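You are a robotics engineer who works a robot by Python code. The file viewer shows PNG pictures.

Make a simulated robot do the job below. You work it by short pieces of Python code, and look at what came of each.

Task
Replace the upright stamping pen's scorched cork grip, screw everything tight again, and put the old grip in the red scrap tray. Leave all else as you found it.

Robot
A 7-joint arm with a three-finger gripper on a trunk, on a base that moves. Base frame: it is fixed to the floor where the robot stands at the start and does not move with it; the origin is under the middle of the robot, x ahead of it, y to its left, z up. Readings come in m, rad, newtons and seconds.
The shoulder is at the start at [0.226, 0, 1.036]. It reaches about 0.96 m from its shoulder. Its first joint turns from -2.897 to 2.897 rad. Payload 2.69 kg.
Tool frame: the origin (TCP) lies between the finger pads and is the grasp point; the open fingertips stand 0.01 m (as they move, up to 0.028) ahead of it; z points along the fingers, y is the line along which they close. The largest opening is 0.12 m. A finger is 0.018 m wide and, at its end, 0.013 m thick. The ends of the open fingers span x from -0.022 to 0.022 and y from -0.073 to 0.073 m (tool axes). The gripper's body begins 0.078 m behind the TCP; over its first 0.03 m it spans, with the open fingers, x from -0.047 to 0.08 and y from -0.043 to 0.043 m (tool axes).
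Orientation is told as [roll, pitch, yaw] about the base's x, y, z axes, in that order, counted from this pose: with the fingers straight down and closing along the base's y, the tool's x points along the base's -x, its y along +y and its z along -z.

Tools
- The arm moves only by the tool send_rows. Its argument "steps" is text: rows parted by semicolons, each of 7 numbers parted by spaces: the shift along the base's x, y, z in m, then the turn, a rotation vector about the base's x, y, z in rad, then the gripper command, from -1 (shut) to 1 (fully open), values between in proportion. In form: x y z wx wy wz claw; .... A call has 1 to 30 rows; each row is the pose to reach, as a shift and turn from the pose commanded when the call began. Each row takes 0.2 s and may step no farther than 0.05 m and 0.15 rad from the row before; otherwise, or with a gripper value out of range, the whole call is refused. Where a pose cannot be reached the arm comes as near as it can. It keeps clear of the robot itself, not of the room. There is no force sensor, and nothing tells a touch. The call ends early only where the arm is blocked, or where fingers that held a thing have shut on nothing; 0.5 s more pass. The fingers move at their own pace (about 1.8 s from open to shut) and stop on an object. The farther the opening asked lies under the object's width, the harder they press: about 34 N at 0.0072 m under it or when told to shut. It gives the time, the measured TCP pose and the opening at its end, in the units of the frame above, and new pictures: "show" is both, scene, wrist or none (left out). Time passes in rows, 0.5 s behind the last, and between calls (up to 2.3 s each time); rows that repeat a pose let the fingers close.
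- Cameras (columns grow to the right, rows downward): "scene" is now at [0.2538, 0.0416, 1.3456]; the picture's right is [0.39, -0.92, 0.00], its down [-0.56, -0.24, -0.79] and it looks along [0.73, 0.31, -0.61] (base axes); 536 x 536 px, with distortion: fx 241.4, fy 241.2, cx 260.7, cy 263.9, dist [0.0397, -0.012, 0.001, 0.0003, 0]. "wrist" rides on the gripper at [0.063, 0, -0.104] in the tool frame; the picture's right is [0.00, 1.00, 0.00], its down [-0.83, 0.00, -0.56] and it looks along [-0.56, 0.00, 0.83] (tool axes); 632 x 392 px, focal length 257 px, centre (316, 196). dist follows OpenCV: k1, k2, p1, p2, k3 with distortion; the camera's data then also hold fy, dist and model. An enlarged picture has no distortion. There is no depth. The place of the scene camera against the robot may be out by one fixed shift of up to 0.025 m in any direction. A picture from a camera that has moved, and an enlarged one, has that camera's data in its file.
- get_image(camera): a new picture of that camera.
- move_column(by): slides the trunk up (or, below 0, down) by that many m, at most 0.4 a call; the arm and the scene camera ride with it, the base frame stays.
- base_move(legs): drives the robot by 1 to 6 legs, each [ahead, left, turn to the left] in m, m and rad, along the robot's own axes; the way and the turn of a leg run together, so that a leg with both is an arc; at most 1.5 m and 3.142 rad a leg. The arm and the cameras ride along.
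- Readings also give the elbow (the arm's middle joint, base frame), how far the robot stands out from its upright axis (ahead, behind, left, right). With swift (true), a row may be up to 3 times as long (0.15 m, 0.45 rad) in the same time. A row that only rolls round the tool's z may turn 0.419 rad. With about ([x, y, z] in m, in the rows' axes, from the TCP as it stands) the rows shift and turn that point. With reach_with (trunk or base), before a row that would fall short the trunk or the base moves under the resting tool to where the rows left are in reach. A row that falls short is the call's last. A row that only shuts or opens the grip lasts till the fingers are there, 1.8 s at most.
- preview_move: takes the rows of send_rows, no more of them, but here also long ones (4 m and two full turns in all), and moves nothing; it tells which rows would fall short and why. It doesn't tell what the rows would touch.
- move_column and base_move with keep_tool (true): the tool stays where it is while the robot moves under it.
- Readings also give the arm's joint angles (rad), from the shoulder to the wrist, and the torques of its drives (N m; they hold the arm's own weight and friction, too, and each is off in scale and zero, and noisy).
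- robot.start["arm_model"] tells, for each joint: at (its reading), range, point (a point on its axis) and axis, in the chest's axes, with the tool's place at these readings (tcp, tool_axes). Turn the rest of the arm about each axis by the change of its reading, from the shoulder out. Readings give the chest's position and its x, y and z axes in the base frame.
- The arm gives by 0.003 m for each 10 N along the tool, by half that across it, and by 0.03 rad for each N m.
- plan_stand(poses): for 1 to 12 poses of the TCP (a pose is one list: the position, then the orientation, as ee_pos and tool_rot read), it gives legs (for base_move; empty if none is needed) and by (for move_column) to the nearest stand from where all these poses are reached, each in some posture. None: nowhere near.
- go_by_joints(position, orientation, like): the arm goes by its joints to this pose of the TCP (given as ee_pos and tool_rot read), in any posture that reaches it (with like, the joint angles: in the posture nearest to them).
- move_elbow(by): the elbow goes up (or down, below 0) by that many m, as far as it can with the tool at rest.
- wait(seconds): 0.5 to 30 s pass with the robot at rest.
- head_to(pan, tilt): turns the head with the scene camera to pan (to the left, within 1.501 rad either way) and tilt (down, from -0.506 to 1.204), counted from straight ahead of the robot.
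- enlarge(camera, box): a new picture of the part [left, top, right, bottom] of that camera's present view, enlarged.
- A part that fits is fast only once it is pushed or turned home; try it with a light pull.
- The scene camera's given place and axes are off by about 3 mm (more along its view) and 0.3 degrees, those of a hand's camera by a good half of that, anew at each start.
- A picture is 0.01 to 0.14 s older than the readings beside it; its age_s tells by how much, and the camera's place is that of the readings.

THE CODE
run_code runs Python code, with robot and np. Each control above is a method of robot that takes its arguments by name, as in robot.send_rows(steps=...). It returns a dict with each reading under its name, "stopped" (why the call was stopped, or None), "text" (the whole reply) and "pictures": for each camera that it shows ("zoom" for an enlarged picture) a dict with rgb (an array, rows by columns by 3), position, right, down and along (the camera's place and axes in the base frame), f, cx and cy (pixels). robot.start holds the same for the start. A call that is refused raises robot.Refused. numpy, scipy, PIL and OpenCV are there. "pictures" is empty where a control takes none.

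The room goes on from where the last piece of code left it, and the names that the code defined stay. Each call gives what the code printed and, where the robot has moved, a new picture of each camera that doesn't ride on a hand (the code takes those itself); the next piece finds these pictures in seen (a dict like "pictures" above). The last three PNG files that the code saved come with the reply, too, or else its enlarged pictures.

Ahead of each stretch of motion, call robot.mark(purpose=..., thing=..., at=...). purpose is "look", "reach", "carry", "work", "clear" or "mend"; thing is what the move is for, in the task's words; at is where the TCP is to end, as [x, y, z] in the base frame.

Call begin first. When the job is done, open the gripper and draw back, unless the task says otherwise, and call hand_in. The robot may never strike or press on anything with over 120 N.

Request:
begin()

```text
The code runs in /workdir/runs/start0.
time: 0.0
ee_pos: [0.5907, -0.2286, 1.0263]
tool_rot: [-0.001, 0.0, 0.0]
width: 0.1199
joint angles: [1.513, 1.78, -1.122, 1.862, -1.222, 1.925, -2.681]
joint torques: [1.41, 15.0, 9.67, -3.29, 0.16, -0.08, -0.01]
elbow: [0.279, -0.3445, 1.1261]
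trunk travel left (down, up): [-0.613, 0.0]
robot x, y, heading: [0.0003, -0.0008, 0.0]
stands out: [0.64, 0.306, 0.306, 0.415]
chest position: [0.1261, 0.0001, 1.0366]
chest axes: [[1.0, 0.0, 0.0], [0.0, 1.0, 0.0], [0.0, 0.0, 1.0]]
head pan, tilt: [0.403, 0.658]
at 0 s; pictures: scene
```

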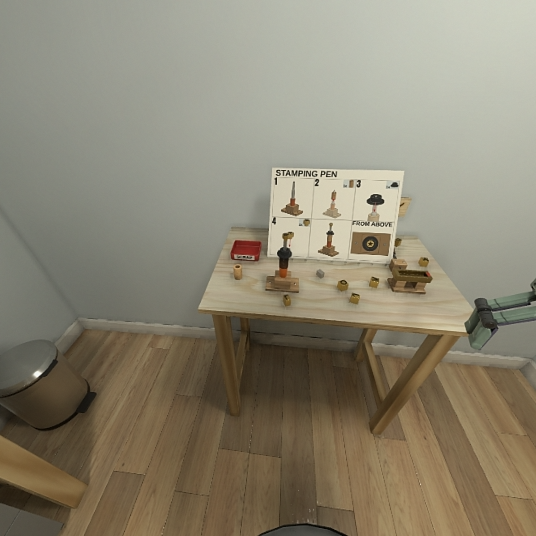

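```python
from PIL import Image
def sv(r,name,k='zoom'):
    Image.fromarray(r['pictures'][k]['rgb']).save(name)
print(robot.start.keys())
print(robot.start['arm_model'])
r=robot.enlarge(camera='scene',box=[262,160,412,270]); sv(r,'a.png')
print({k:v for k,v in r['pictures']['zoom'].items() if k!='rgb'}, r['pictures']['zoom']['rgb'].shape)
r=robot.enlarge(camera='scene',box=[222,220,322,320]); sv(r,'b.png')
r=robot.enlarge(camera='scene',box=[310,190,450,330]); sv(r,'c.png')
```

```text
dict_keys(['stopped', 'text', 'time', 'ee_pos', 'tool_rot', 'width', 'joint angles', 'joint torques', 'elbow', 'trunk travel left (down, up)', 'robot x, y, heading', 'stands out', 'chest position', 'chest axes', 'head pan, tilt', 'pictures', 'arm_model'])
{'at': [1.51372, 1.77989, -1.12225, 1.86279, -1.22156, 1.92475, -2.6817], 'range': [[-2.86234, 2.86234], [-1.15192, 2.16421], [-2.56563, 2.56563], [0.03491, 2.56563], [-2.86234, 2.86234], [-2.00713, 2.00713], [-3.00197, 3.00197]], 'point': [[0.1, 0.0, 0.1], [0.1, 0.0, 0.0], [0.106, -0.1055, 0.0224], [0.1516, -0.3466, 0.0897], [0.2594, -0.3302, 0.141], [0.4652, -0.2283, 0.2258], [0.4652, -0.2283, 0.1558]], 'axis': [[0.0, 0.0, -1.0], [-0.9984, -0.057, 0.0], [0.0557, -0.9766, 0.2076], [-0.4436, 0.1621, 0.8814], [0.8406, 0.4164, 0.3465], [-0.4439, 0.8961, 0.0], [-0.0001, 0.0, -1.0]], 'slides': [False, False, False, False, False, False, False], 'tcp': [0.4652, -0.2283, -0.0096], 'tool_axes': [[-1.0, 0.0001, 0.0001], [0.0001, 1.0, 0.0], [-0.0001, 0.0, -1.0]]}
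{'position': array([0.2538, 0.0416, 1.3456]), 'right': array([ 0.3918, -0.92  ,  0.    ]), 'down': array([-0.5627, -0.2396, -0.7912]), 'along': array([ 0.7279,  0.31  , -0.6116]), 'f': 874.8, 'cx': -4.8, 'cy': 444.3, 'age_s': 0.031} (536, 536, 3)
at 0 s; pictures: a.png, b.png, c.png
```

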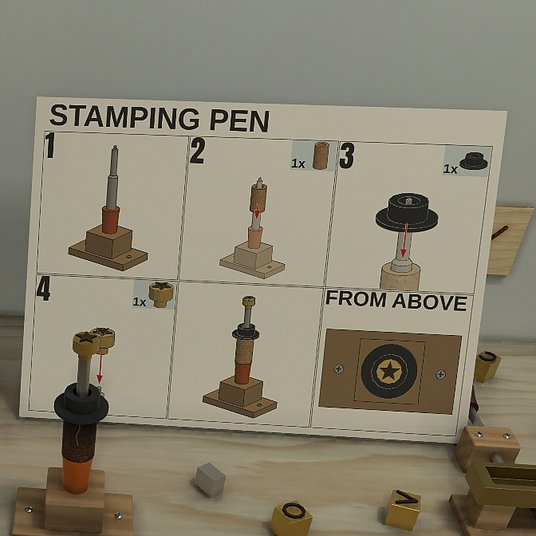

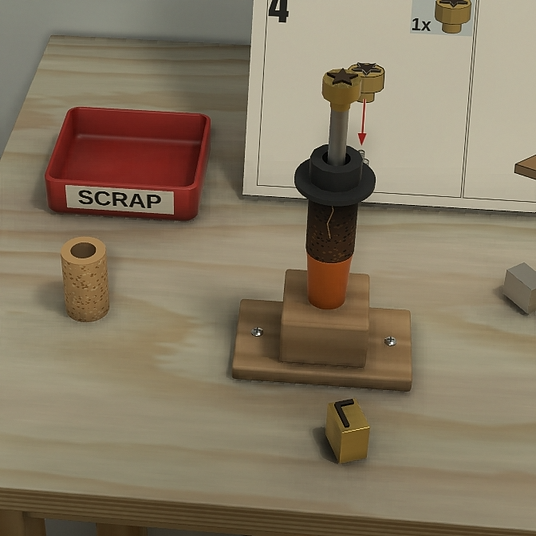

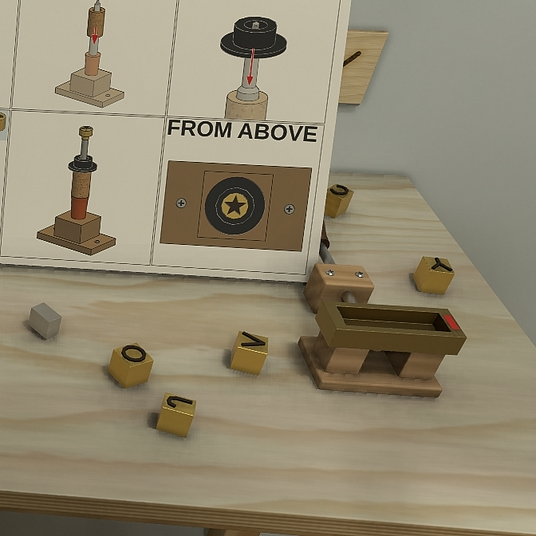

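```python
r=robot.enlarge(camera='scene',box=[268,172,358,222]); sv(r,'a.png')
r=robot.enlarge(camera='scene',box=[345,172,405,232]); sv(r,'b.png')
r=robot.enlarge(camera='scene',box=[255,220,325,300]); sv(r,'c.png')
print(r['pictures']['zoom']['rgb'].shape)
print({k:v for k,v in robot.start['pictures']['scene'].items() if k!='rgb'})
```

```text
(536, 536, 3)
{'position': array([0.2538, 0.0416, 1.3456]), 'right': array([ 0.3918, -0.92  ,  0.    ]), 'down': array([-0.5627, -0.2396, -0.7912]), 'along': array([ 0.7279,  0.31  , -0.6116]), 'f': 241.4, 'cx': 260.7, 'cy': 263.9, 'fy': 241.2, 'dist': array([ 0.0397, -0.012 ,  0.001 ,  0.0003,  0.    ]), 'model': 'radial', 'age_s': 0.031}
at 0 s; pictures: a.png, b.png, c.png
```

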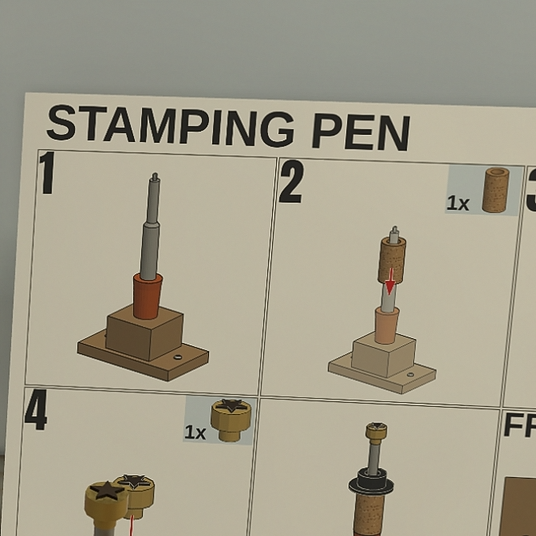

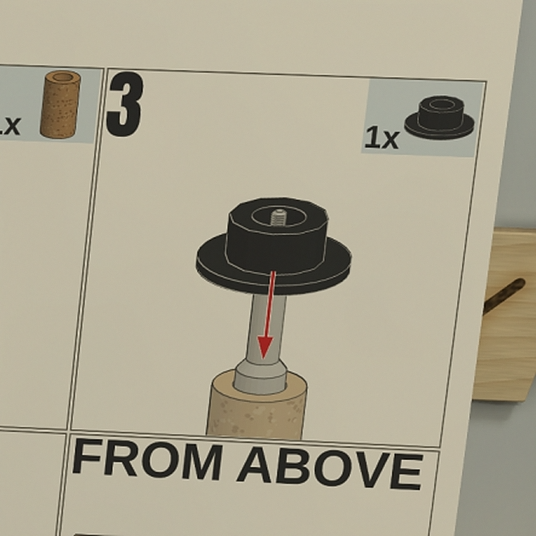

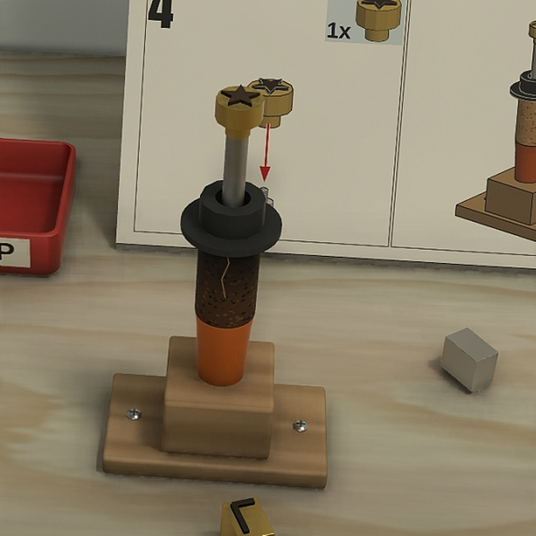

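```python
import cv2
def ray(p,u,v):
    if 'dist' in p and p.get('dist') is not None:
        K=np.array([[p['f'],0,p['cx']],[0,p.get('fy',p['f']),p['cy']],[0,0,1]])
        x,y=cv2.undistortPoints(np.array([[[u,v]]],float),K,np.array(p['dist']))[0,0]
    else:
        x=(u-p['cx'])/p['f']; y=(v-p['cy'])/p['f']
    d=np.array(p['along'])+x*np.array(p['right'])+y*np.array(p['down'])
    return np.array(p['position']),d/np.linalg.norm(d)
def onz(p,u,v,z):
    o,d=ray(p,u,v); return o+d*(z-o[2])/d[2]
def proj(p,X):
    d=np.array(X)-p['position']; x=d@p['right']/(d@p['along']); y=d@p['down']/(d@p['along'])
    if 'dist' in p and p.get('dist') is not None:
        k1,k2,p1,p2,k3=p['dist']; r2=x*x+y*y; s=1+k1*r2+k2*r2*r2
        x,y=x*s+2*p1*x*y+p2*(r2+2*x*x), y*s+p1*(r2+2*y*y)+2*p2*x*y
    return np.array([p['cx']+p['f']*x,p['cy']+p.get('fy',p['f'])*y])
def tri(rays):
    A=np.zeros((3,3));b=np.zeros(3)
    for o,d in rays:
        M=np.eye(3)-np.outer(d,d);A+=M;b+=M@o
    X=np.linalg.solve(A,b)
    return X,[float(np.linalg.norm(np.cross(X-o,d))) for o,d in rays]
np.set_printoptions(precision=4,suppress=True)
S0=robot.start['pictures']['scene']
r=robot.enlarge(camera='scene',box=[180,200,480,450]); sv(r,'a.png'); Z0=r['pictures']['zoom']
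r=robot.get_image(camera='wrist'); sv(r,'b.png','wrist'); W0=r['pictures']['wrist']
print({k:v for k,v in W0.items() if k!='rgb'})
r=robot.enlarge(camera='scene',box=[222,220,322,320]); Z1=r['pictures']['zoom']
r=robot.enlarge(camera='scene',box=[255,220,325,300]); Z2=r['pictures']['zoom']
print(onz(S0,233,416,0),onz(S0,375,434,0))
```

```text
{'position': array([ 0.5272, -0.2285,  1.1314]), 'right': array([-0.0047,  1.    ,  0.    ]), 'down': array([0.8315, 0.004 , 0.5556]), 'along': array([ 0.5556,  0.0026, -0.8315]), 'f': 256.7, 'cx': 316.0, 'cy': 196.0, 'age_s': 0.042}
[0.6616 0.3654 0.    ] [ 0.8609 -0.2848  0.    ]
at 0 s; pictures: a.png, b.png
```

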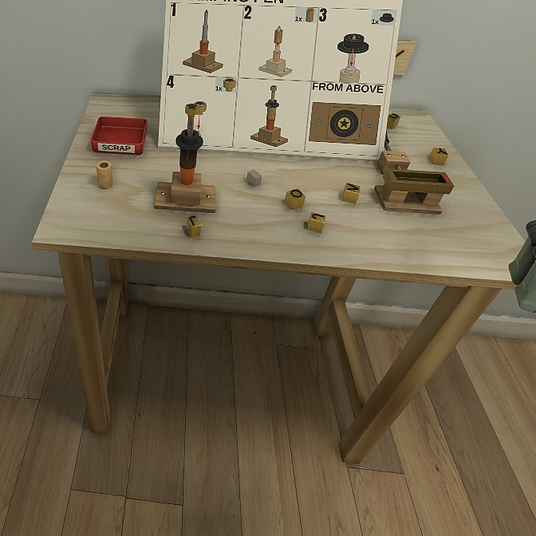

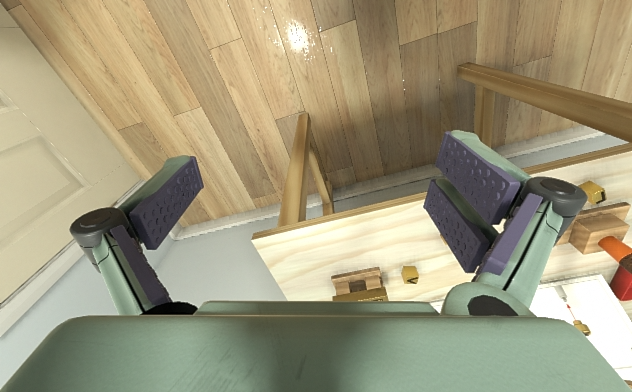

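```python
r=robot.enlarge(camera='wrist',box=[520,160,632,310]); sv(r,'a.png'); WZ1=r['pictures']['zoom']; print(WZ1['rgb'].shape)
r=robot.enlarge(camera='wrist',box=[230,200,440,310]); sv(r,'b.png'); WZ2=r['pictures']['zoom']; print(WZ2['rgb'].shape)
r=robot.enlarge(camera='scene',box=[380,250,480,350]); sv(r,'c.png'); Z3=r['pictures']['zoom']
```

```text
(392, 632, 3)
(392, 632, 3)
at 0 s; pictures: a.png, b.png, c.png
```

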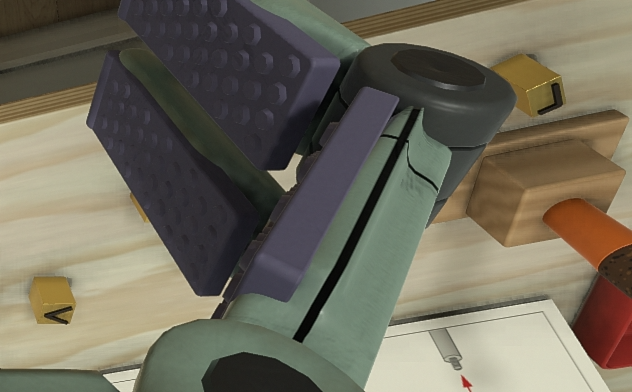

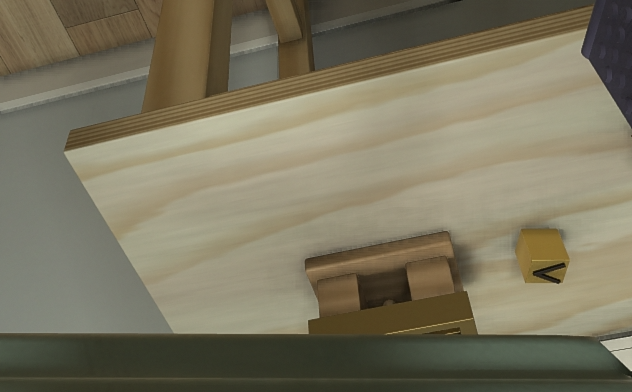

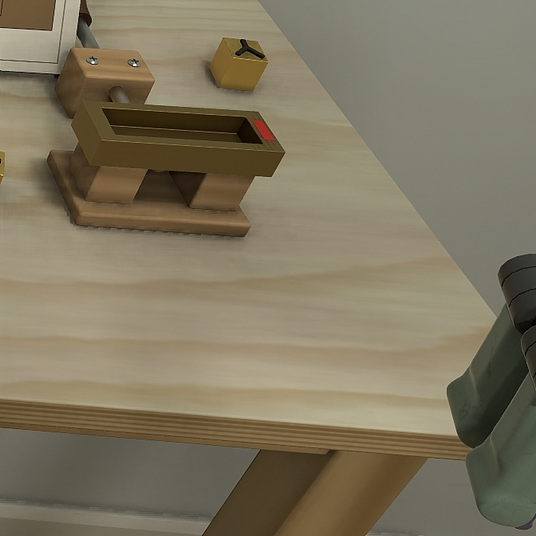

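```python
r=robot.enlarge(camera='scene',box=[310,190,450,330]); Z4=r['pictures']['zoom']
print('V',tri([ray(Z4,252,340),ray(WZ2,548,272)]))
print('L',tri([ray(Z1,346,413),ray(WZ1,548,97)]))
print('fix corner',tri([ray(Z3,249,225),ray(WZ2,305,266)]))
print('fix corner2',tri([ray(Z3,76,212),ray(WZ2,450,240)]))
print('block top front right',tri([ray(Z2,271,421),ray(WZ1,503,186)]))
print('block top back right',tri([ray(Z2,274,344),ray(WZ1,504,246)]))
print('block top front left',tri([ray(Z2,163,412),ray(WZ1,625,169)]))
for z in (0.70,0.72,0.74,0.76):
    print(z,onz(WZ2,65,151,z),onz(S0,198,308,z),onz(S0,440,329,z),onz(WZ2,580,30,z))
```

```text
V (array([ 0.9002, -0.0598,  0.8489]), [0.008150726711026096, 0.008150726711026256])
L (array([0.7273, 0.1638, 0.8437]), [0.006798458696665386, 0.006798458696665161])
fix corner (array([ 0.9096, -0.1987,  0.8383]), [0.008556560503078356, 0.008556560503078537])
fix corner2 (array([ 0.8915, -0.114 ,  0.833 ]), [0.007942744566503884, 0.007942744566503918])
block top front right (array([0.7861, 0.1714, 0.8469]), [0.006525047757511563, 0.006525047757511376])
block top back right (array([0.8227, 0.1829, 0.8594]), [0.007460096301056825, 0.0074600963010568195])
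block top front left (array([0.7636, 0.2154, 0.8568]), [0.005507708249793274, 0.005507708249793307])
0.7 [ 0.9371 -0.3736  0.7   ] [0.7016 0.4726 0.7   ] [ 0.9341 -0.291   0.7   ] [ 0.8239 -0.0092  0.7   ]
0.72 [ 0.9181 -0.3669  0.72  ] [0.6878 0.4592 0.72  ] [ 0.913  -0.2807  0.72  ] [ 0.8101 -0.0194  0.72  ]
0.74 [ 0.8991 -0.3601  0.74  ] [0.6739 0.4459 0.74  ] [ 0.892  -0.2704  0.74  ] [ 0.7964 -0.0295  0.74  ]
0.76 [ 0.8801 -0.3534  0.76  ] [0.66   0.4325 0.76  ] [ 0.8709 -0.2601  0.76  ] [ 0.7826 -0.0397  0.76  ]
at 0 s; pictures: 015_zoom.png
```

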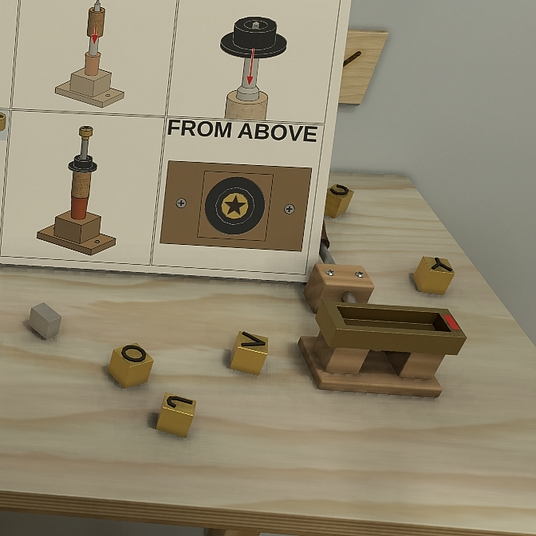

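```python
def on_axis(p,u,v,xy):
    o,d=ray(p,u,v); t=((np.array(xy)-o[:2])@d[:2])/(d[:2]@d[:2]); X=o+t*d
    return X,(X-o)@p['along']
zt=0.82
pb=onz(Z2,222,370,0.86); print('pen base',pb)
for n,(u,v,w) in dict(star=(240,96,47),starbot=(239,116,47),neckbot=(238,131,25),coltop=(233,196,64),flange=(231,224,100),corkbot=(224,308,58),shaft=(236,160,22)).items():
    X,dep=on_axis(Z2,u,v,pb[:2]); print(n,X,'dia',w*dep/Z2['f'])
c=onz(Z1,88,308,zt); print('cork',c); X,dep=on_axis(Z1,83,250,c[:2]); print(X,45*dep/Z1['f'],25*dep/Z1['f'])
print('tray',[onz(Z1,u,v,zt+0.025) for u,v in [(43,182),(200,188),(212,112),(67,107)]])
print('board bottom',onz(S0,266,257,zt),onz(S0,391,266,zt))
print('table',onz(S0,198,308,zt),onz(S0,440,329,zt),onz(S0,232,227,zt))
print('board top ray',[onz(S0,272,168,z) for z in (1.05,1.1,1.12,1.15)],[onz(S0,404,171,z) for z in (1.05,1.1,1.12,1.15)])
```

```text
pen base [0.8061 0.2014 0.86  ]
star [0.8058 0.2024 1.0063] dia 0.019146451153147302
starbot [0.8059 0.2022 0.9968] dia 0.019314298241484364
neckbot [0.8059 0.2021 0.9896] dia 0.010341775712634813
coltop [0.8059 0.2022 0.9571] dia 0.027260830774807412
flange [0.8059 0.2022 0.9425] dia 0.043146177246292626
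corkbot [0.8058 0.2026 0.8964] dia 0.026037766000684245
shaft [0.8059 0.2021 0.9754] dia 0.009219157660589903
cork [0.7828 0.3472 0.82  ]
[0.7826 0.3476 0.8658] 0.026863115819020678 0.014923953232789266
tray [array([0.8602, 0.4192, 0.845 ]), array([0.8949, 0.3201, 0.845 ]), array([0.9847, 0.3493, 0.845 ]), array([0.9497, 0.4487, 0.845 ])]
board bottom [0.9254 0.3063 0.82  ] [ 1.0466 -0.1142  0.82  ]
table [0.6184 0.3925 0.82  ] [ 0.8077 -0.2292  0.82  ] [1.0758 0.53   0.82  ]
board top ray [array([1.213, 0.4  , 1.05 ]), array([1.0508, 0.3394, 1.1   ]), array([0.9859, 0.3152, 1.12  ]), array([0.8885, 0.2788, 1.15  ])] [array([ 1.3651, -0.088 ,  1.05  ]), array([ 1.1772, -0.066 ,  1.1   ]), array([ 1.102 , -0.0573,  1.12  ]), array([ 0.9892, -0.0441,  1.15  ])]
at 0 s; pictures: none, as the robot has not moved
```

```python
robot.mark(purpose='reach',thing='stamping pen',at=[0.74,-0.16,1.026])
r=robot.base_move(legs=[[0.15,0.07,0.0]]); print(r['text']); last=r
S1=r['pictures']['scene']
r=robot.get_image(camera='wrist'); sv(r,'b.png','wrist'); W1=r['pictures']['wrist']
```

```text
time: 1.7
ee_pos: [0.7383, -0.16, 1.0266]
tool_rot: [-0.001, 0.0, -0.001]
width: 0.1199
joint angles: [1.513, 1.78, -1.122, 1.862, -1.222, 1.925, -2.681]
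joint torques: [0.81, 14.67, 8.95, -3.17, 0.11, 0.0, 0.04]
elbow: [0.4242, -0.2751, 1.1267]
trunk travel left (down, up): [-0.613, 0.0]
robot x, y, heading: [0.1439, 0.0689, 0.0]
stands out: [0.64, 0.306, 0.306, 0.415]
chest position: [0.2743, 0.0686, 1.0346]
chest axes: [[1.0, -0.0016, -0.0003], [0.0016, 1.0, -0.0001], [0.0003, 0.0001, 1.0]]
head pan, tilt: [0.403, 0.658]
at 2 s; pictures: scene, b.png
```

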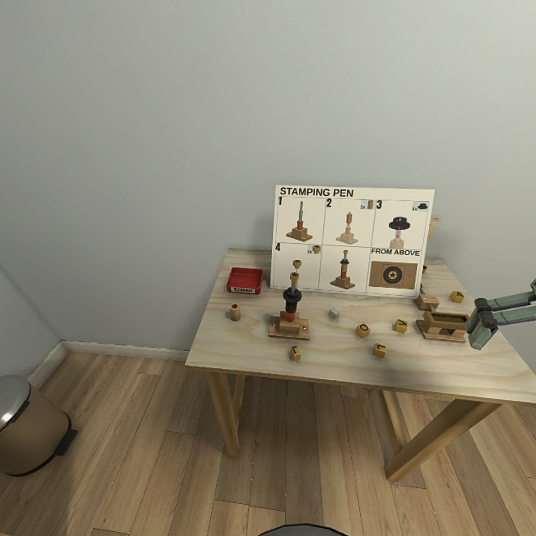

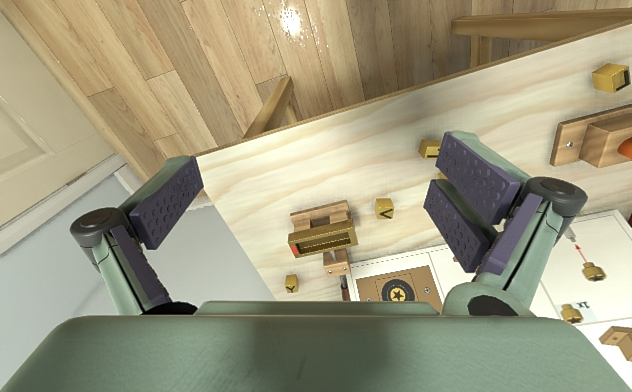

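```python
def Z(cam,box,name=None):
    r=robot.enlarge(camera=cam,box=[int(round(b)) for b in box]); p=r['pictures']['zoom']
    if name: Image.fromarray(p['rgb']).save(name)
    return p
P_init=Z('scene',[255,265,331,341],'a.png')
P_init_top=Z('scene',[272,266,316,310],'b.png')
_=Z('scene',[275,245,365,300],'c.png')
print(P_init['position'],P_init['f'],P_init_top['f'])
```

```text
[0.4016 0.1109 1.3455] 1707.8 2942.3
at 2 s; pictures: a.png, b.png, c.png
```

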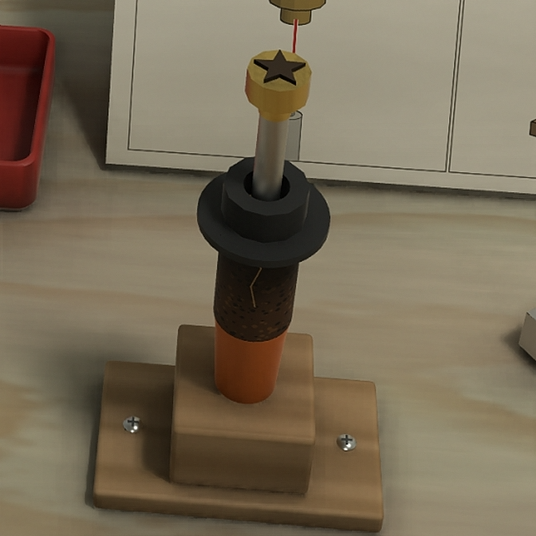

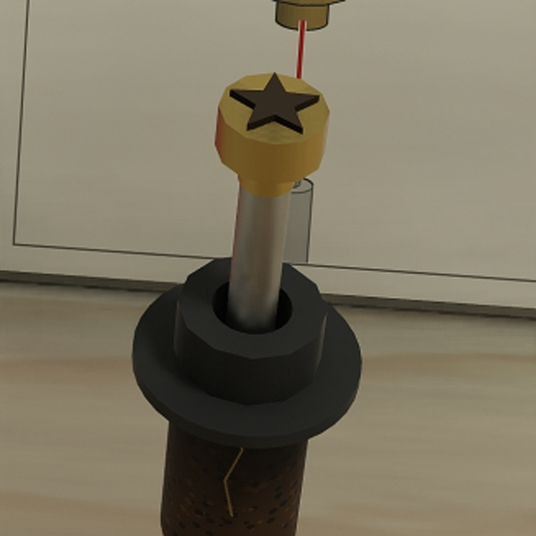

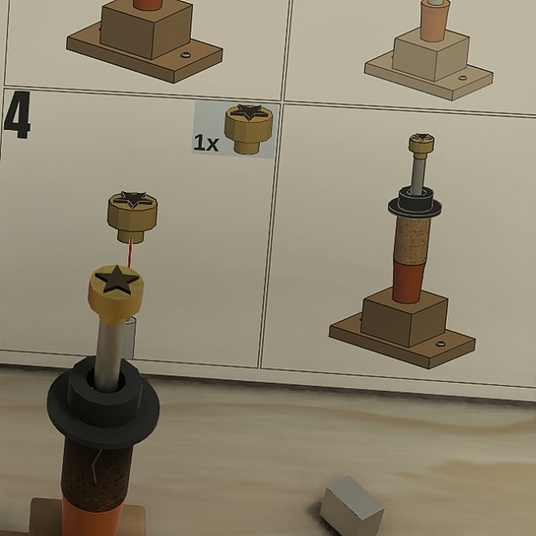

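```python
from scipy.spatial.transform import Rotation as Rot
from scipy.optimize import least_squares
AM=robot.start['arm_model']
def fk(q,r=None):
    R=np.eye(3);t=np.zeros(3);pts=[];axs=[]
    for i in range(7):
        p=np.array(AM['point'][i]);a=np.array(AM['axis'][i]);a=a/np.linalg.norm(a)
        pts.append(R@p+t);axs.append(R@a)
        Ri=Rot.from_rotvec(a*(q[i]-AM['at'][i])).as_matrix()
        t=R@(p-Ri@p)+t;R=R@Ri
    tcp=R@np.array(AM['tcp'])+t; T=R@np.array(AM['tool_axes']).T
    return tcp,T,np.array(pts),np.array(axs)
WZ3=Z('wrist',[530,55,632,175],'a.png')
WZ4=Z('wrist',[275,185,415,300],'b.png')
Z5=Z('scene',[370,275,480,365],'c.png')
print(tri([ray(Z2,240,96),ray(P_init_top,275,104)]))
print(tri([ray(Z2,300,425),ray(P_init,346,441)]),tri([ray(Z2,135,413),ray(P_init,132,423)]))
```

```text
(array([0.7829, 0.1959, 1.0203]), [0.00018095471275997194, 0.00018095471276009938])
(array([0.7948, 0.1599, 0.8499]), [0.00019127808900840093, 0.0001912780890083913]) (array([0.7726, 0.232 , 0.8502]), [0.0006286584991385295, 0.0006286584991384572])
at 2 s; pictures: a.png, b.png, c.png
```

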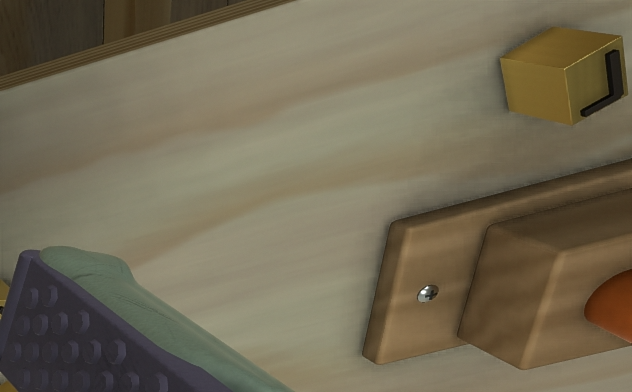

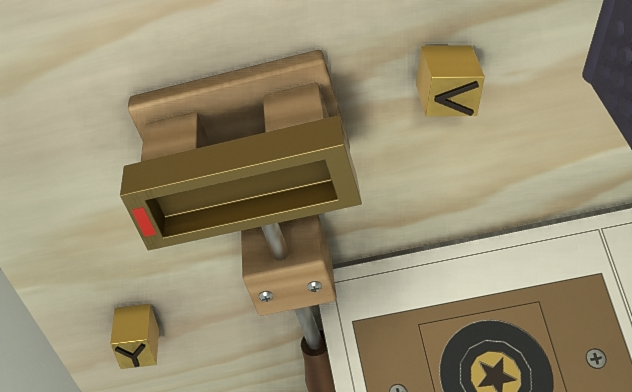

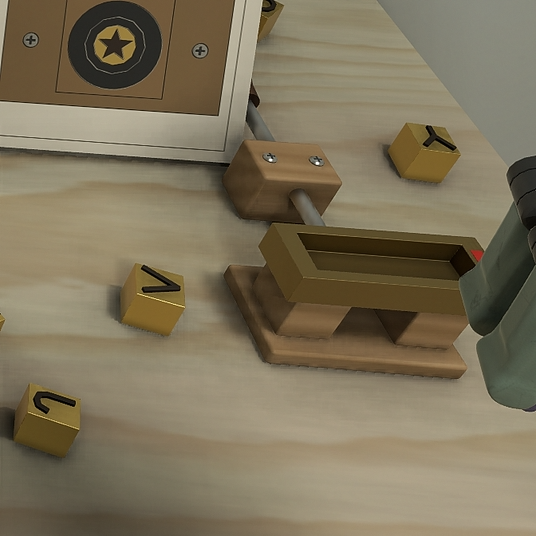

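```python
obs={
'screwR':([(Z2,300,425),(P_init,346,441)],[(WZ3,430,294)]),
'V':([(Z5,178,288),(Z4,265,343)],[(WZ4,436,97),(WZ2,534,273)]),
'Y':([(Z5,434,138),(Z3,246,49)],[(WZ4,133,354)]),
's1':([(Z5,270,157),(Z3,93,60)],[(WZ4,315,287)]),
's2':([(Z5,317,160),(Z3,133,62)],[(WZ4,266,297)]),
'bstar':([(Z5,116,44),(Z4,235,206)],[(WZ4,496,373)]),
'bs':([(Z5,200,50),(Z4,289,209)],[(WZ4,596,358)]),
'fc':([(Z5,304,277),(Z3,101,140)],[(WZ4,349,146)]),
}
def res(s):
    out=[]
    for k,(a,b) in obs.items():
        rs=[(ray(*x)[0]+s,ray(*x)[1]) for x in a]+[ray(*x) for x in b]
        X,_=tri(rs)
        for o,d in rs: out+=list(np.cross(X-o,d))
    return np.array(out)
f=least_squares(res,np.zeros(3)); soff=f.x; print(soff,np.abs(f.fun).max())
def sray(p,u,v):
    o,d=ray(p,u,v); return o+soff,d
for k,(a,b) in obs.items(): print(k,tri([sray(*x) for x in a]+[ray(*x) for x in b])[0])
print(tri([sray(Z2,240,96),sray(P_init_top,275,104)]))
```

```text
[-0.0013  0.0058 -0.0189] 0.008215206451416338
screwR [0.8019 0.1671 0.8221]
V [ 0.9036 -0.064   0.8353]
Y [ 1.0746 -0.2013  0.837 ]
s1 [ 1.0098 -0.1096  0.8463]
s2 [ 1.0176 -0.1328  0.846 ]
bstar [ 1.0409 -0.0234  0.8733]
bs [ 0.9184 -0.0383  0.9571]
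fc [ 0.9002 -0.106   0.8682]
(array([0.7816, 0.2016, 1.0014]), [0.00018095471276007082, 0.00018095471276005602])
at 2 s; pictures: none, as the robot has not moved
```

```python
obs['bs']=([(Z5,31,40),(Z4,181,203)],[(WZ4,596,358)])
f=least_squares(res,np.zeros(3)); soff=f.x; print(soff,np.abs(f.fun).max())
for k,(a,b) in obs.items(): print(k,tri([sray(*x) for x in a]+[ray(*x) for x in b]))
print(tri([sray(Z2,240,96),sray(P_init_top,275,104)]))
def fmt(rows): return '; '.join(' '.join('%.5f'%x for x in r) for r in rows)
p0=np.array(last['ee_pos'])
rows=[list(np.array([0.77,0.10,1.07])-p0)+[0,0,-2.5,0]]
print(robot.preview_move(steps=fmt(rows))['text'])
rows.append(list(np.array([0.785,0.2,1.07])-p0)+[0,0,-4.6,0])
print(robot.preview_move(steps=fmt(rows)))
```

```text
[ 0.007   0.002  -0.0239] 0.0009904571411895602
screwR (array([0.8003, 0.1616, 0.8274]), [0.0002266007224444337, 0.0003681989126062251, 0.00030008497614212936])
V (array([ 0.902 , -0.0651,  0.838 ]), [0.0007238903601393039, 0.0010678018086660048, 0.0006946673968710499, 0.00037566639502531544])
Y (array([ 1.0746, -0.2017,  0.8373]), [0.00042865437004194754, 0.00030314341922734134, 0.0001398592294345878])
s1 (array([ 1.0078, -0.1103,  0.8484]), [0.0005057539152545434, 0.0004226664311160949, 0.00028899920307034593])
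s2 (array([ 1.0161, -0.1333,  0.8477]), [0.0004365975600095275, 0.0003601700357742505, 0.0002448970135569423])
bstar (array([ 1.0371, -0.0252,  0.876 ]), [0.00071353262852972, 0.0002695236635595267, 0.000805613157812436])
bs (array([1.0243, 0.019 , 0.8756]), [0.00037752274110785524, 0.00022920596537057735, 0.0002627834848439098])
fc (array([ 0.8991, -0.1066,  0.8704]), [0.0005295411329169585, 0.0005275916274510587, 0.0010523711073319394])
(array([0.7899, 0.1979, 0.9964]), [0.00018095471276009545, 0.00018095471276002113])
every row is in reach
{'stopped': None, 'text': 'every row is in reach', 'every row is in reach': '', 'pictures': {}}
at 2 s; pictures: scene
```

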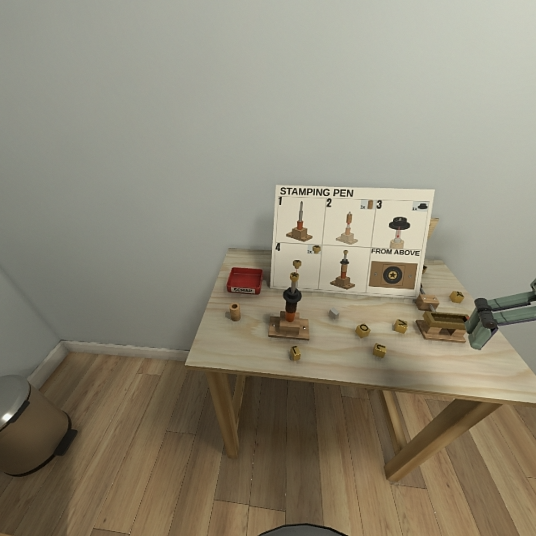

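```python
cmd=dict(p=np.array(last['ee_pos'],float),yaw=float(last['tool_rot'][2]),w=0.12)
LOG=[]
def claw(w): return float(np.clip(2*w/0.12-1,-1,1))
def send(poses,show='none',quiet=False,**kw):
    # poses: list of (x,y,z,yaw,width) absolute
    global last
    rows=[[*(np.array(q[:3])-cmd['p']),0,0,q[3]-cmd['yaw'],claw(q[4])] for q in poses]
    r=robot.send_rows(steps=fmt(rows),show=show,**kw)
    q=poses[-1]; cmd.update(p=np.array(q[:3],float),yaw=float(q[3]),w=float(q[4])); last=r
    LOG.append((dict(cmd),{k:v for k,v in r.items() if k!='pictures'}))
    if r['stopped']: print('STOPPED',r['stopped'],r['text'])
    if not quiet: st()
    return r
def wrap(a): return (a+np.pi)%(2*np.pi)-np.pi
def st():
    r=last
    print('t',r['time'],'cmd',cmd['p'],'%.3f'%cmd['yaw'],'| ee',r['ee_pos'],'d',np.round((np.array(r['ee_pos'])-cmd['p'])*1000,1),'rot',r['tool_rot'],'dyaw %.3f'%wrap(r['tool_rot'][2]-cmd['yaw']),'w',r['width'])
    print('   q',r['joint angles'],'tau',r['joint torques'],'trunk',r['trunk travel left (down, up)'])
def cur(): return np.array([*cmd['p'],cmd['yaw'],cmd['w']])
def lin(a,b,n,ease=False):
    a=np.array(a,float);b=np.array(b,float)
    s=np.arange(1,n+1)/n
    if ease: s=0.5*s+0.5*(0.5-0.5*np.cos(np.pi*s))
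    return [a+(b-a)*x for x in s]
robot.mark(purpose='reach',thing='star head of the stamping pen',at=[0.79,0.198,1.013])
a=cur(); b=np.array([0.783,0.16,1.07,-3.1,0.05])
P=lin(a,b,12,True)
for i,q in enumerate(P): q[2]=a[2]+(b[2]-a[2])*min(1,(i+1)/8)
try:
    r=send(P,show='wrist')
except robot.Refused as e:
    print('refused',e)
    r=None
if r: sv(r,'a.png','wrist'); W2=r['pictures']['wrist']
```

```text
refused row 1 steps farther than a row can; nothing moved
at 2 s; pictures: scene
```

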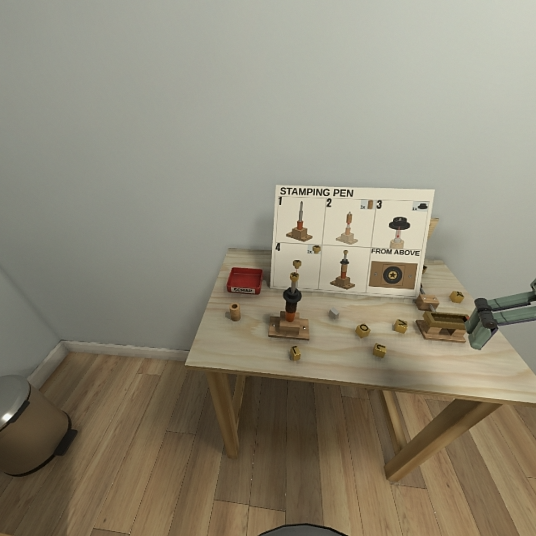

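```python
a=cur(); b=np.array([0.783,0.16,1.07,-3.1,0.05])
P=lin(a,b,21)
for i,q in enumerate(P): q[2]=a[2]+(b[2]-a[2])*np.sin(np.pi/2*(i+1)/21)
r=send(P,show='wrist')
sv(r,'a.png','wrist'); W2=r['pictures']['wrist']
def ZW(X,half,name=None,cam='wrist'):
    p=robot.get_image(camera=cam)['pictures'][cam]
    u,v=proj(p,np.array(X)-(soff if cam=='scene' else 0))
    H,Wd=p['rgb'].shape[:2]; hw=half*Wd/H
    u=np.clip(u,hw,Wd-hw); v=np.clip(v,half,H-half)
    return Z(cam,[u-hw,v-half,u+hw,v+half],name)
WA=ZW([0.79,0.198,0.97],35,'b.png')
WA2=ZW([0.79,0.198,0.84],60,'c.png')
```

```text
t 6.4 cmd [0.783 0.16  1.07 ] -3.100 | ee [0.7829, 0.1602, 1.0688] d [-0.1  0.2 -1.2] rot [0.002, 0.004, -3.1] dyaw 0.000 w 0.0495
   q [0.826, 2.014, -1.171, 1.824, -1.03, 1.805, 1.114] tau [1.49, 12.55, 9.53, -4.48, -0.01, -0.21, -0.01] trunk [-0.613, 0.0]
at 6 s; pictures: scene, a.png, b.png, c.png
```

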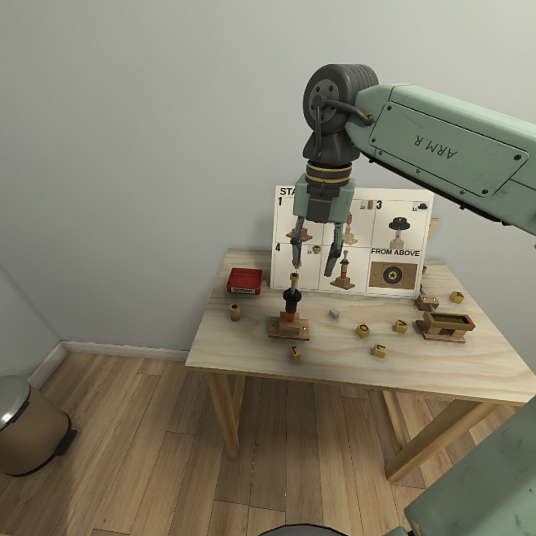

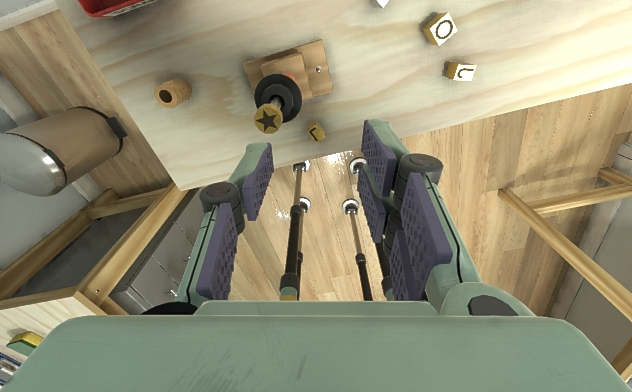

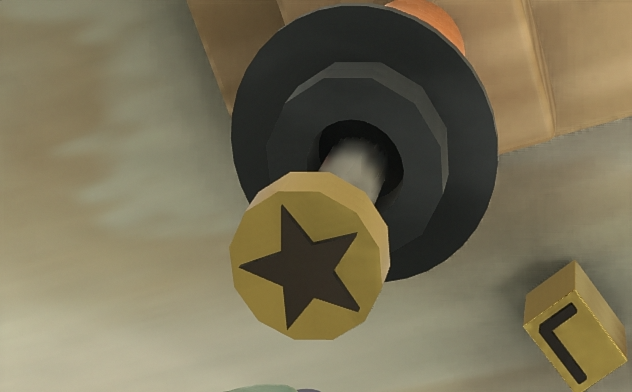

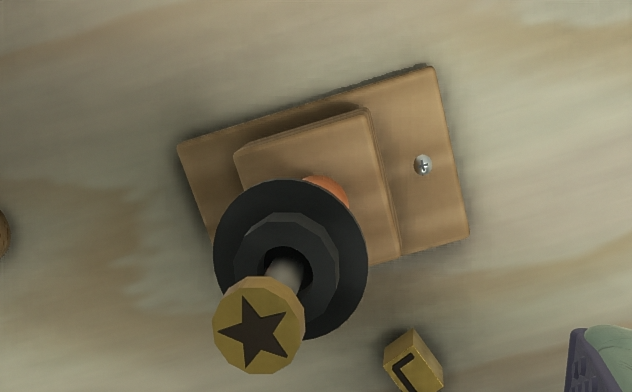

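```python
Xs,e=tri([sray(P_init_top,274.4,102.2),ray(WA,304.8,268.8)]); print(Xs,e)
print(tri([sray(P_init,346,441),ray(WZ3,430,294),ray(WA2,423,166)]))
print(tri([ray(WZ3,430,294),ray(WA2,423,166)]))
def angs(p,pts,z,c=None,off=0):
    Q=np.array([onz(p,u,v,z-(off[2] if np.ndim(off) else 0))+off for u,v in pts]); c=Q.mean(0) if c is None else c
    return c,np.degrees(np.arctan2(Q[:,1]-c[1],Q[:,0]-c[0])),np.linalg.norm((Q-c)[:,:2],axis=1)
print(angs(WA,[(282,205),(357,233),(360,310),(287,329),(238,267)],Xs[2]))
print(angs(WA,[(287,191),(323,192),(355,210),(376,242),(382,279),(367,315),(336,338),(298,340),(262,322),(236,289),(230,248),(252,209)],Xs[2]-0.0015))
print(angs(WA,[(308,77),(343,62),(383,63),(418,80),(441,110),(448,148)],0.94,c=np.array([Xs[0],Xs[1],0.94])))
WC=ZW([0.768,0.338,0.84],33,'a.png')
SC=Z('scene',[213,290,257,334],'b.png')
```

```text
[0.7883 0.1966 0.9977] [0.0012419534781359363, 0.0012419534781358795]
(array([0.8   , 0.1604, 0.8282]), [0.0014490941510648557, 0.00034003305445802826, 0.0016086182609334543])
(array([0.7999, 0.1592, 0.8291]), [0.0007069344601487129, 0.0007069344601487114])
(array([0.7884, 0.1953, 0.9977]), array([  16.4383,  -54.1428, -126.0409,  160.5352,   90.2588]), array([0.0081, 0.0082, 0.0082, 0.0081, 0.0082]))
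(array([0.7884, 0.1951, 0.9962]), array([  13.1045,  -13.9594,  -40.4144,  -68.6263,  -97.9756, -130.3922,
       -162.197 ,  168.6663,  139.6013,  109.8039,   79.5069,   44.3104]), array([0.0092, 0.0093, 0.0093, 0.0091, 0.0092, 0.0092, 0.0096, 0.0098,
       0.0098, 0.0099, 0.0098, 0.0093]))
(array([0.7883, 0.1966, 0.94  ]), array([ 30.3916,   5.1035, -19.2443, -40.9018, -61.1726, -82.673 ]), array([0.0132, 0.0138, 0.0147, 0.0154, 0.0155, 0.0148]))
at 6 s; pictures: a.png, b.png
```

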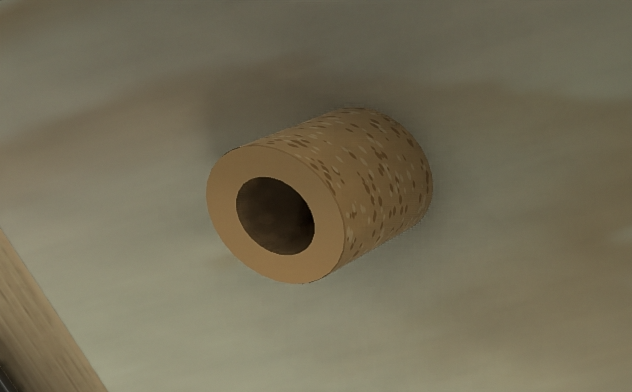

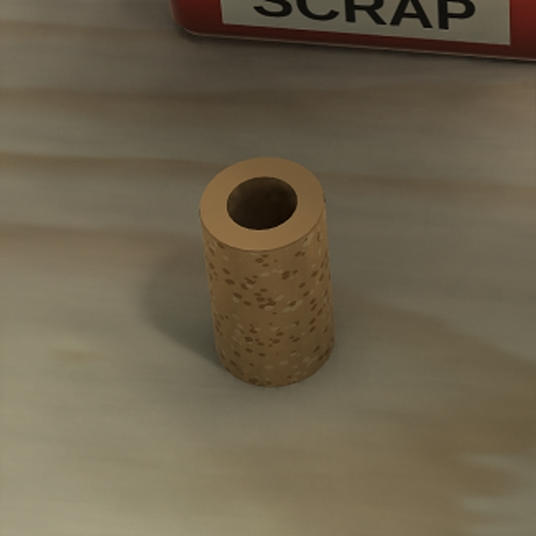

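```python
Y0=np.radians(-268)
a=cur(); b=np.array([0.7885,0.1965,1.018,Y0,0.036])
P=lin(a,b,12)
for i,q in enumerate(P):
    s=(i+1)/12
    q[:2]=a[:2]+(b[:2]-a[:2])*np.sin(np.pi/2*min(1,s/0.65))
    q[2]=a[2]+(b[2]-a[2])*s**1.5
    q[3]=a[3]+(b[3]-a[3])*min(1,(i+1)/11)
r=send(P,show='wrist')
sv(r,'a.png','wrist'); W3=r['pictures']['wrist']
WB=ZW([0.7885,0.1965,0.99],50,'b.png')
SB=ZW([0.7885,0.1965,0.99],25,'c.png','scene')
```

```text
t 9.2 cmd [0.7885 0.1965 1.018 ] -4.677 | ee [0.7902, 0.1989, 1.0167] d [ 1.7  2.4 -1.3] rot [0.0, -0.002, 1.607] dyaw 0.001 w 0.0366
   q [0.738, 1.99, -1.292, 1.864, -1.084, 1.695, 2.749] tau [0.91, 13.12, 9.52, -5.11, 0.2, 0.03, -0.02] trunk [-0.613, 0.0]
at 9 s; pictures: scene, a.png, b.png, c.png
```

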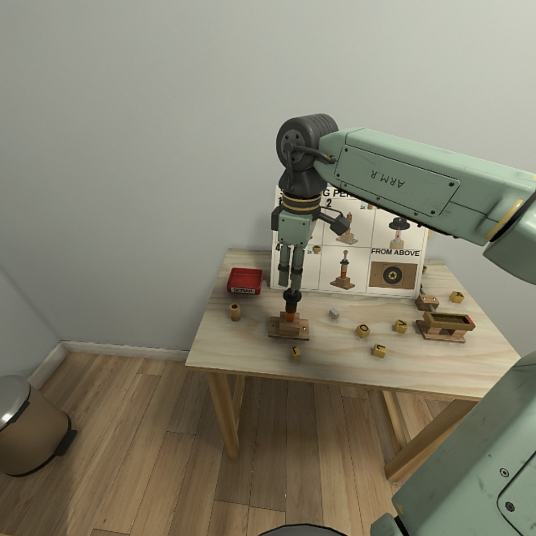

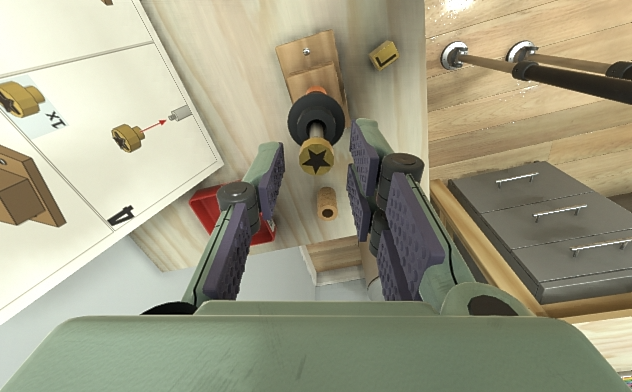

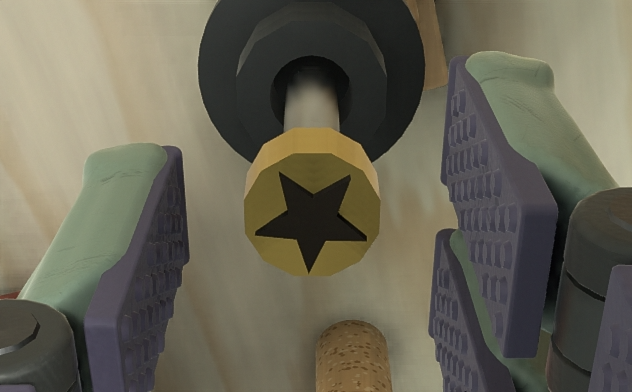

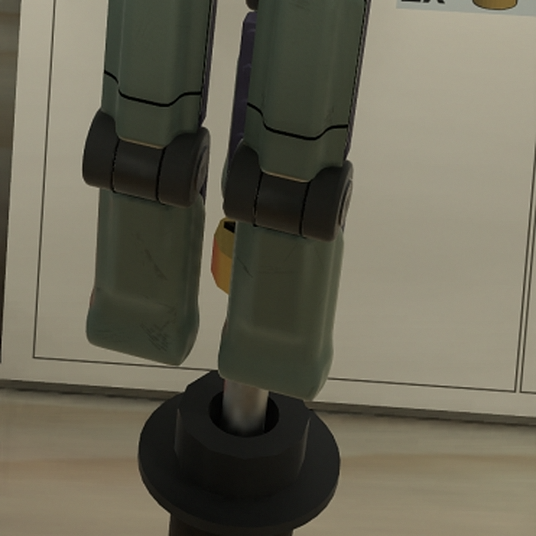

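```python
R0=np.diag([-1.,1,-1])
def Rtool(rot): return Rot.from_euler('xyz',rot).as_matrix()@R0
for p,rr in ((W0,robot.start),(W2,LOG[0][1]),(W3,LOG[1][1])):
    R=Rtool(rr['tool_rot']); print(R.T@(p['position']-rr['ee_pos']),R.T@p['right'],R.T@p['down'],R.T@p['along'])
    tcp,T,_,_=fk(rr['joint angles']); print('  fk',tcp,'chest',rr['chest position'],'ee-chest',np.array(rr['ee_pos'])-rr['chest position'],rr['chest axes'][0])
R=Rtool(last['tool_rot'])
CT=dict(position=R.T@(W3['position']-last['ee_pos']),right=R.T@W3['right'],down=R.T@W3['down'],along=R.T@W3['along'])
def T_(p): return dict(CT,f=p['f'],cx=p['cx'],cy=p['cy'])
def ony(p,u,v,y):
    o,d=ray(p,u,v); return o+d*(y-o[1])/d[1]
def onx(p,u,v,x):
    o,d=ray(p,u,v); return o+d*(x-o[0])/d[0]
w=last['width']/2
for u,v,y in [(181,149,-w),(188,260,-w),(452,59,w),(442,180,w),(438,232,w),(430,332,w)]: print(ony(T_(WB),u,v,y),onz(T_(WB),u,v,0.027))
for z in (0.018,0.02,0.022): print(angs(T_(WB),[(279,172),(351,175),(368,239),(309,275),(254,235)],z))
print(tri([ray(WA,304.8,268.8),ray(WB,312.2,219.2)]))
```

```text
[ 0.0635 -0.     -0.1051] [ 0.0047  1.     -0.001 ] [-0.8315  0.0034 -0.5556] [-0.5556  0.0034  0.8315]
  fk [ 0.4655 -0.2283 -0.0094] chest [0.1261, 0.0001, 1.0366] ee-chest [ 0.4646 -0.2287 -0.0103] [1.0, 0.0, 0.0]
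[ 0.0622 -0.0012 -0.1053] [0.0024 1.0001 0.0023] [-0.8318  0.0032 -0.5551] [-0.5552 -0.0006  0.8318]
  fk [0.5084 0.0913 0.0331] chest [0.2746, 0.0687, 1.0351] ee-chest [0.5083 0.0915 0.0337] [1.0, -0.0017, 0.0001]
[ 0.0632  0.0006 -0.1055] [ 0.0033  1.     -0.0006] [-0.8312  0.0025 -0.5558] [-0.5558  0.0023  0.8313]
  fk [ 0.5153  0.1288 -0.0194] chest [0.2747, 0.0687, 1.0349] ee-chest [ 0.5155  0.1302 -0.0182] [1.0, -0.0017, -0.0001]
[ 0.0057 -0.0183  0.0358] [ 0.0093 -0.0171  0.027 ]
[-0.0123 -0.0183  0.0347] [-0.0081 -0.0173  0.027 ]
[0.0248 0.0183 0.0181] [0.022  0.0196 0.027 ]
[0.0087 0.0183 0.0181] [0.0048 0.0196 0.027 ]
[0.0012 0.0183 0.0179] [-0.0034  0.0196  0.027 ]
[-0.0148  0.0183  0.0177] [-0.0207  0.0196  0.027 ]
(array([0.0029, 0.0011, 0.018 ]), array([ -32.2264,   37.7032,  110.2286, -177.2427, -105.8825]), array([0.0082, 0.0083, 0.0082, 0.0085, 0.0083]))
(array([0.0019, 0.0012, 0.02  ]), array([ -32.2264,   37.7032,  110.2286, -177.2427, -105.8825]), array([0.0084, 0.0084, 0.0083, 0.0086, 0.0084]))
(array([0.0009, 0.0012, 0.022 ]), array([ -32.2264,   37.7032,  110.2286, -177.2427, -105.8825]), array([0.0085, 0.0086, 0.0084, 0.0088, 0.0085]))
(array([0.7893, 0.1949, 1.0004]), [0.00010891156064025881, 0.00010891156064025408])
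at 9 s; pictures: none, as the robot has not moved
```

```python
def S_(p): return dict(p,position=p['position']+soff)
ee=np.array(last['ee_pos'])
print('tip back edge',onx(S_(SB),198,372,0.7895-0.030),' expected y offset',(R@np.array([0,0.030,0])))
for u,v in [(88,345),(178,365),(219,377),(309,400)]: print(onx(S_(SB),u,v,0.7895-0.030))
print('knuckle',onx(S_(SB),(140+282)/2,(165+203)/2,0.7895-0.039))
print('star',onx(S_(P_init_top),274.4,102.2,0.7895))
for n,(u,v,w) in dict(headtop=(274,108,109),headbot=(270,143,109),neckbot=(265,180,52),coltop=(253,307,146),bore=(253,307,80),hubbot=(249,352,146),flange=(248,355,228)).items():
    X,dep=on_axis(S_(P_init_top),u,v,[0.7895,0.1975]); print(n,X,'dia',w*dep/P_init_top['f'])
for n,(u,v,w) in dict(corkbot=(253,312,78),blocktop=(246,378,62)).items():
    X,dep=on_axis(S_(P_init),u,v,[0.7895,0.1975]); print(n,X,'dia',w*dep/P_init['f'])
print('cork top',tri([sray(SC,263,203),ray(WC,275,215)]))
```

```text
tip back edge [0.7595 0.2008 0.985 ]  expected y offset [-0.03   -0.0011 -0.    ]
[0.7595 0.2227 0.984 ]
[0.7595 0.2048 0.9853]
[0.7595 0.1967 0.9852]
[0.7595 0.1793 0.9858]
knuckle [0.7505 0.1994 1.0379]
star [0.7895 0.1981 0.9969]
headtop [0.7894 0.198  0.9957] dia 0.018632903534578305
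headbot [0.7894 0.198  0.9878] dia 0.01881243048682518
neckbot [0.7893 0.1982 0.9793] dia 0.00906764773999567
coltop [0.7894 0.1978 0.9487] dia 0.026385887560470427
bore [0.7894 0.1978 0.9487] dia 0.014458020581079686
hubbot [0.7895 0.1976 0.9373] dia 0.02673006797776757
flange [0.7894 0.1977 0.9365] dia 0.04178177573668224
corkbot [0.7895 0.1977 0.8905] dia 0.025910955247589944
blocktop [0.7895 0.1976 0.857 ] dia 0.02134037831449803
cork top (array([0.7689, 0.3371, 0.8609]), [0.0006066883579542737, 0.0006066883579542827])
at 9 s; pictures: none, as the robot has not moved
```

```python
soff=soff+np.array([0.0003,-0.0028,0.004])
CT['position']=CT['position']+np.array([-0.0008,-0.0012,0])
a=cur(); b=a+np.array([0,-0.0033,-0.0015,0,-0.010])
r=send(lin(a,b,2))
BOX=[236,102,396,202]
WD=Z('wrist',BOX,'a.png')
SD=ZW([0.7895,0.1955,0.99],25,'c.png','scene')
print(WD['f'],WD['cx'],WD['cy'],WB['f'],WB['cx'],WB['cy'])
```

```text
t 9.9 cmd [0.7885 0.1932 1.0165] -4.677 | ee [0.7892, 0.1949, 1.0159] d [ 0.7  1.7 -0.6] rot [0.0, -0.002, 1.607] dyaw 0.001 w 0.0257
   q [0.75, 1.986, -1.29, 1.871, -1.086, 1.695, 2.744] tau [1.01, 13.11, 10.03, -4.42, 0.16, -0.04, -0.02] trunk [-0.613, 0.0]
1006.2 316.0 368.5 1006.2 310.1 356.7
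at 10 s; pictures: scene, a.png, c.png
```

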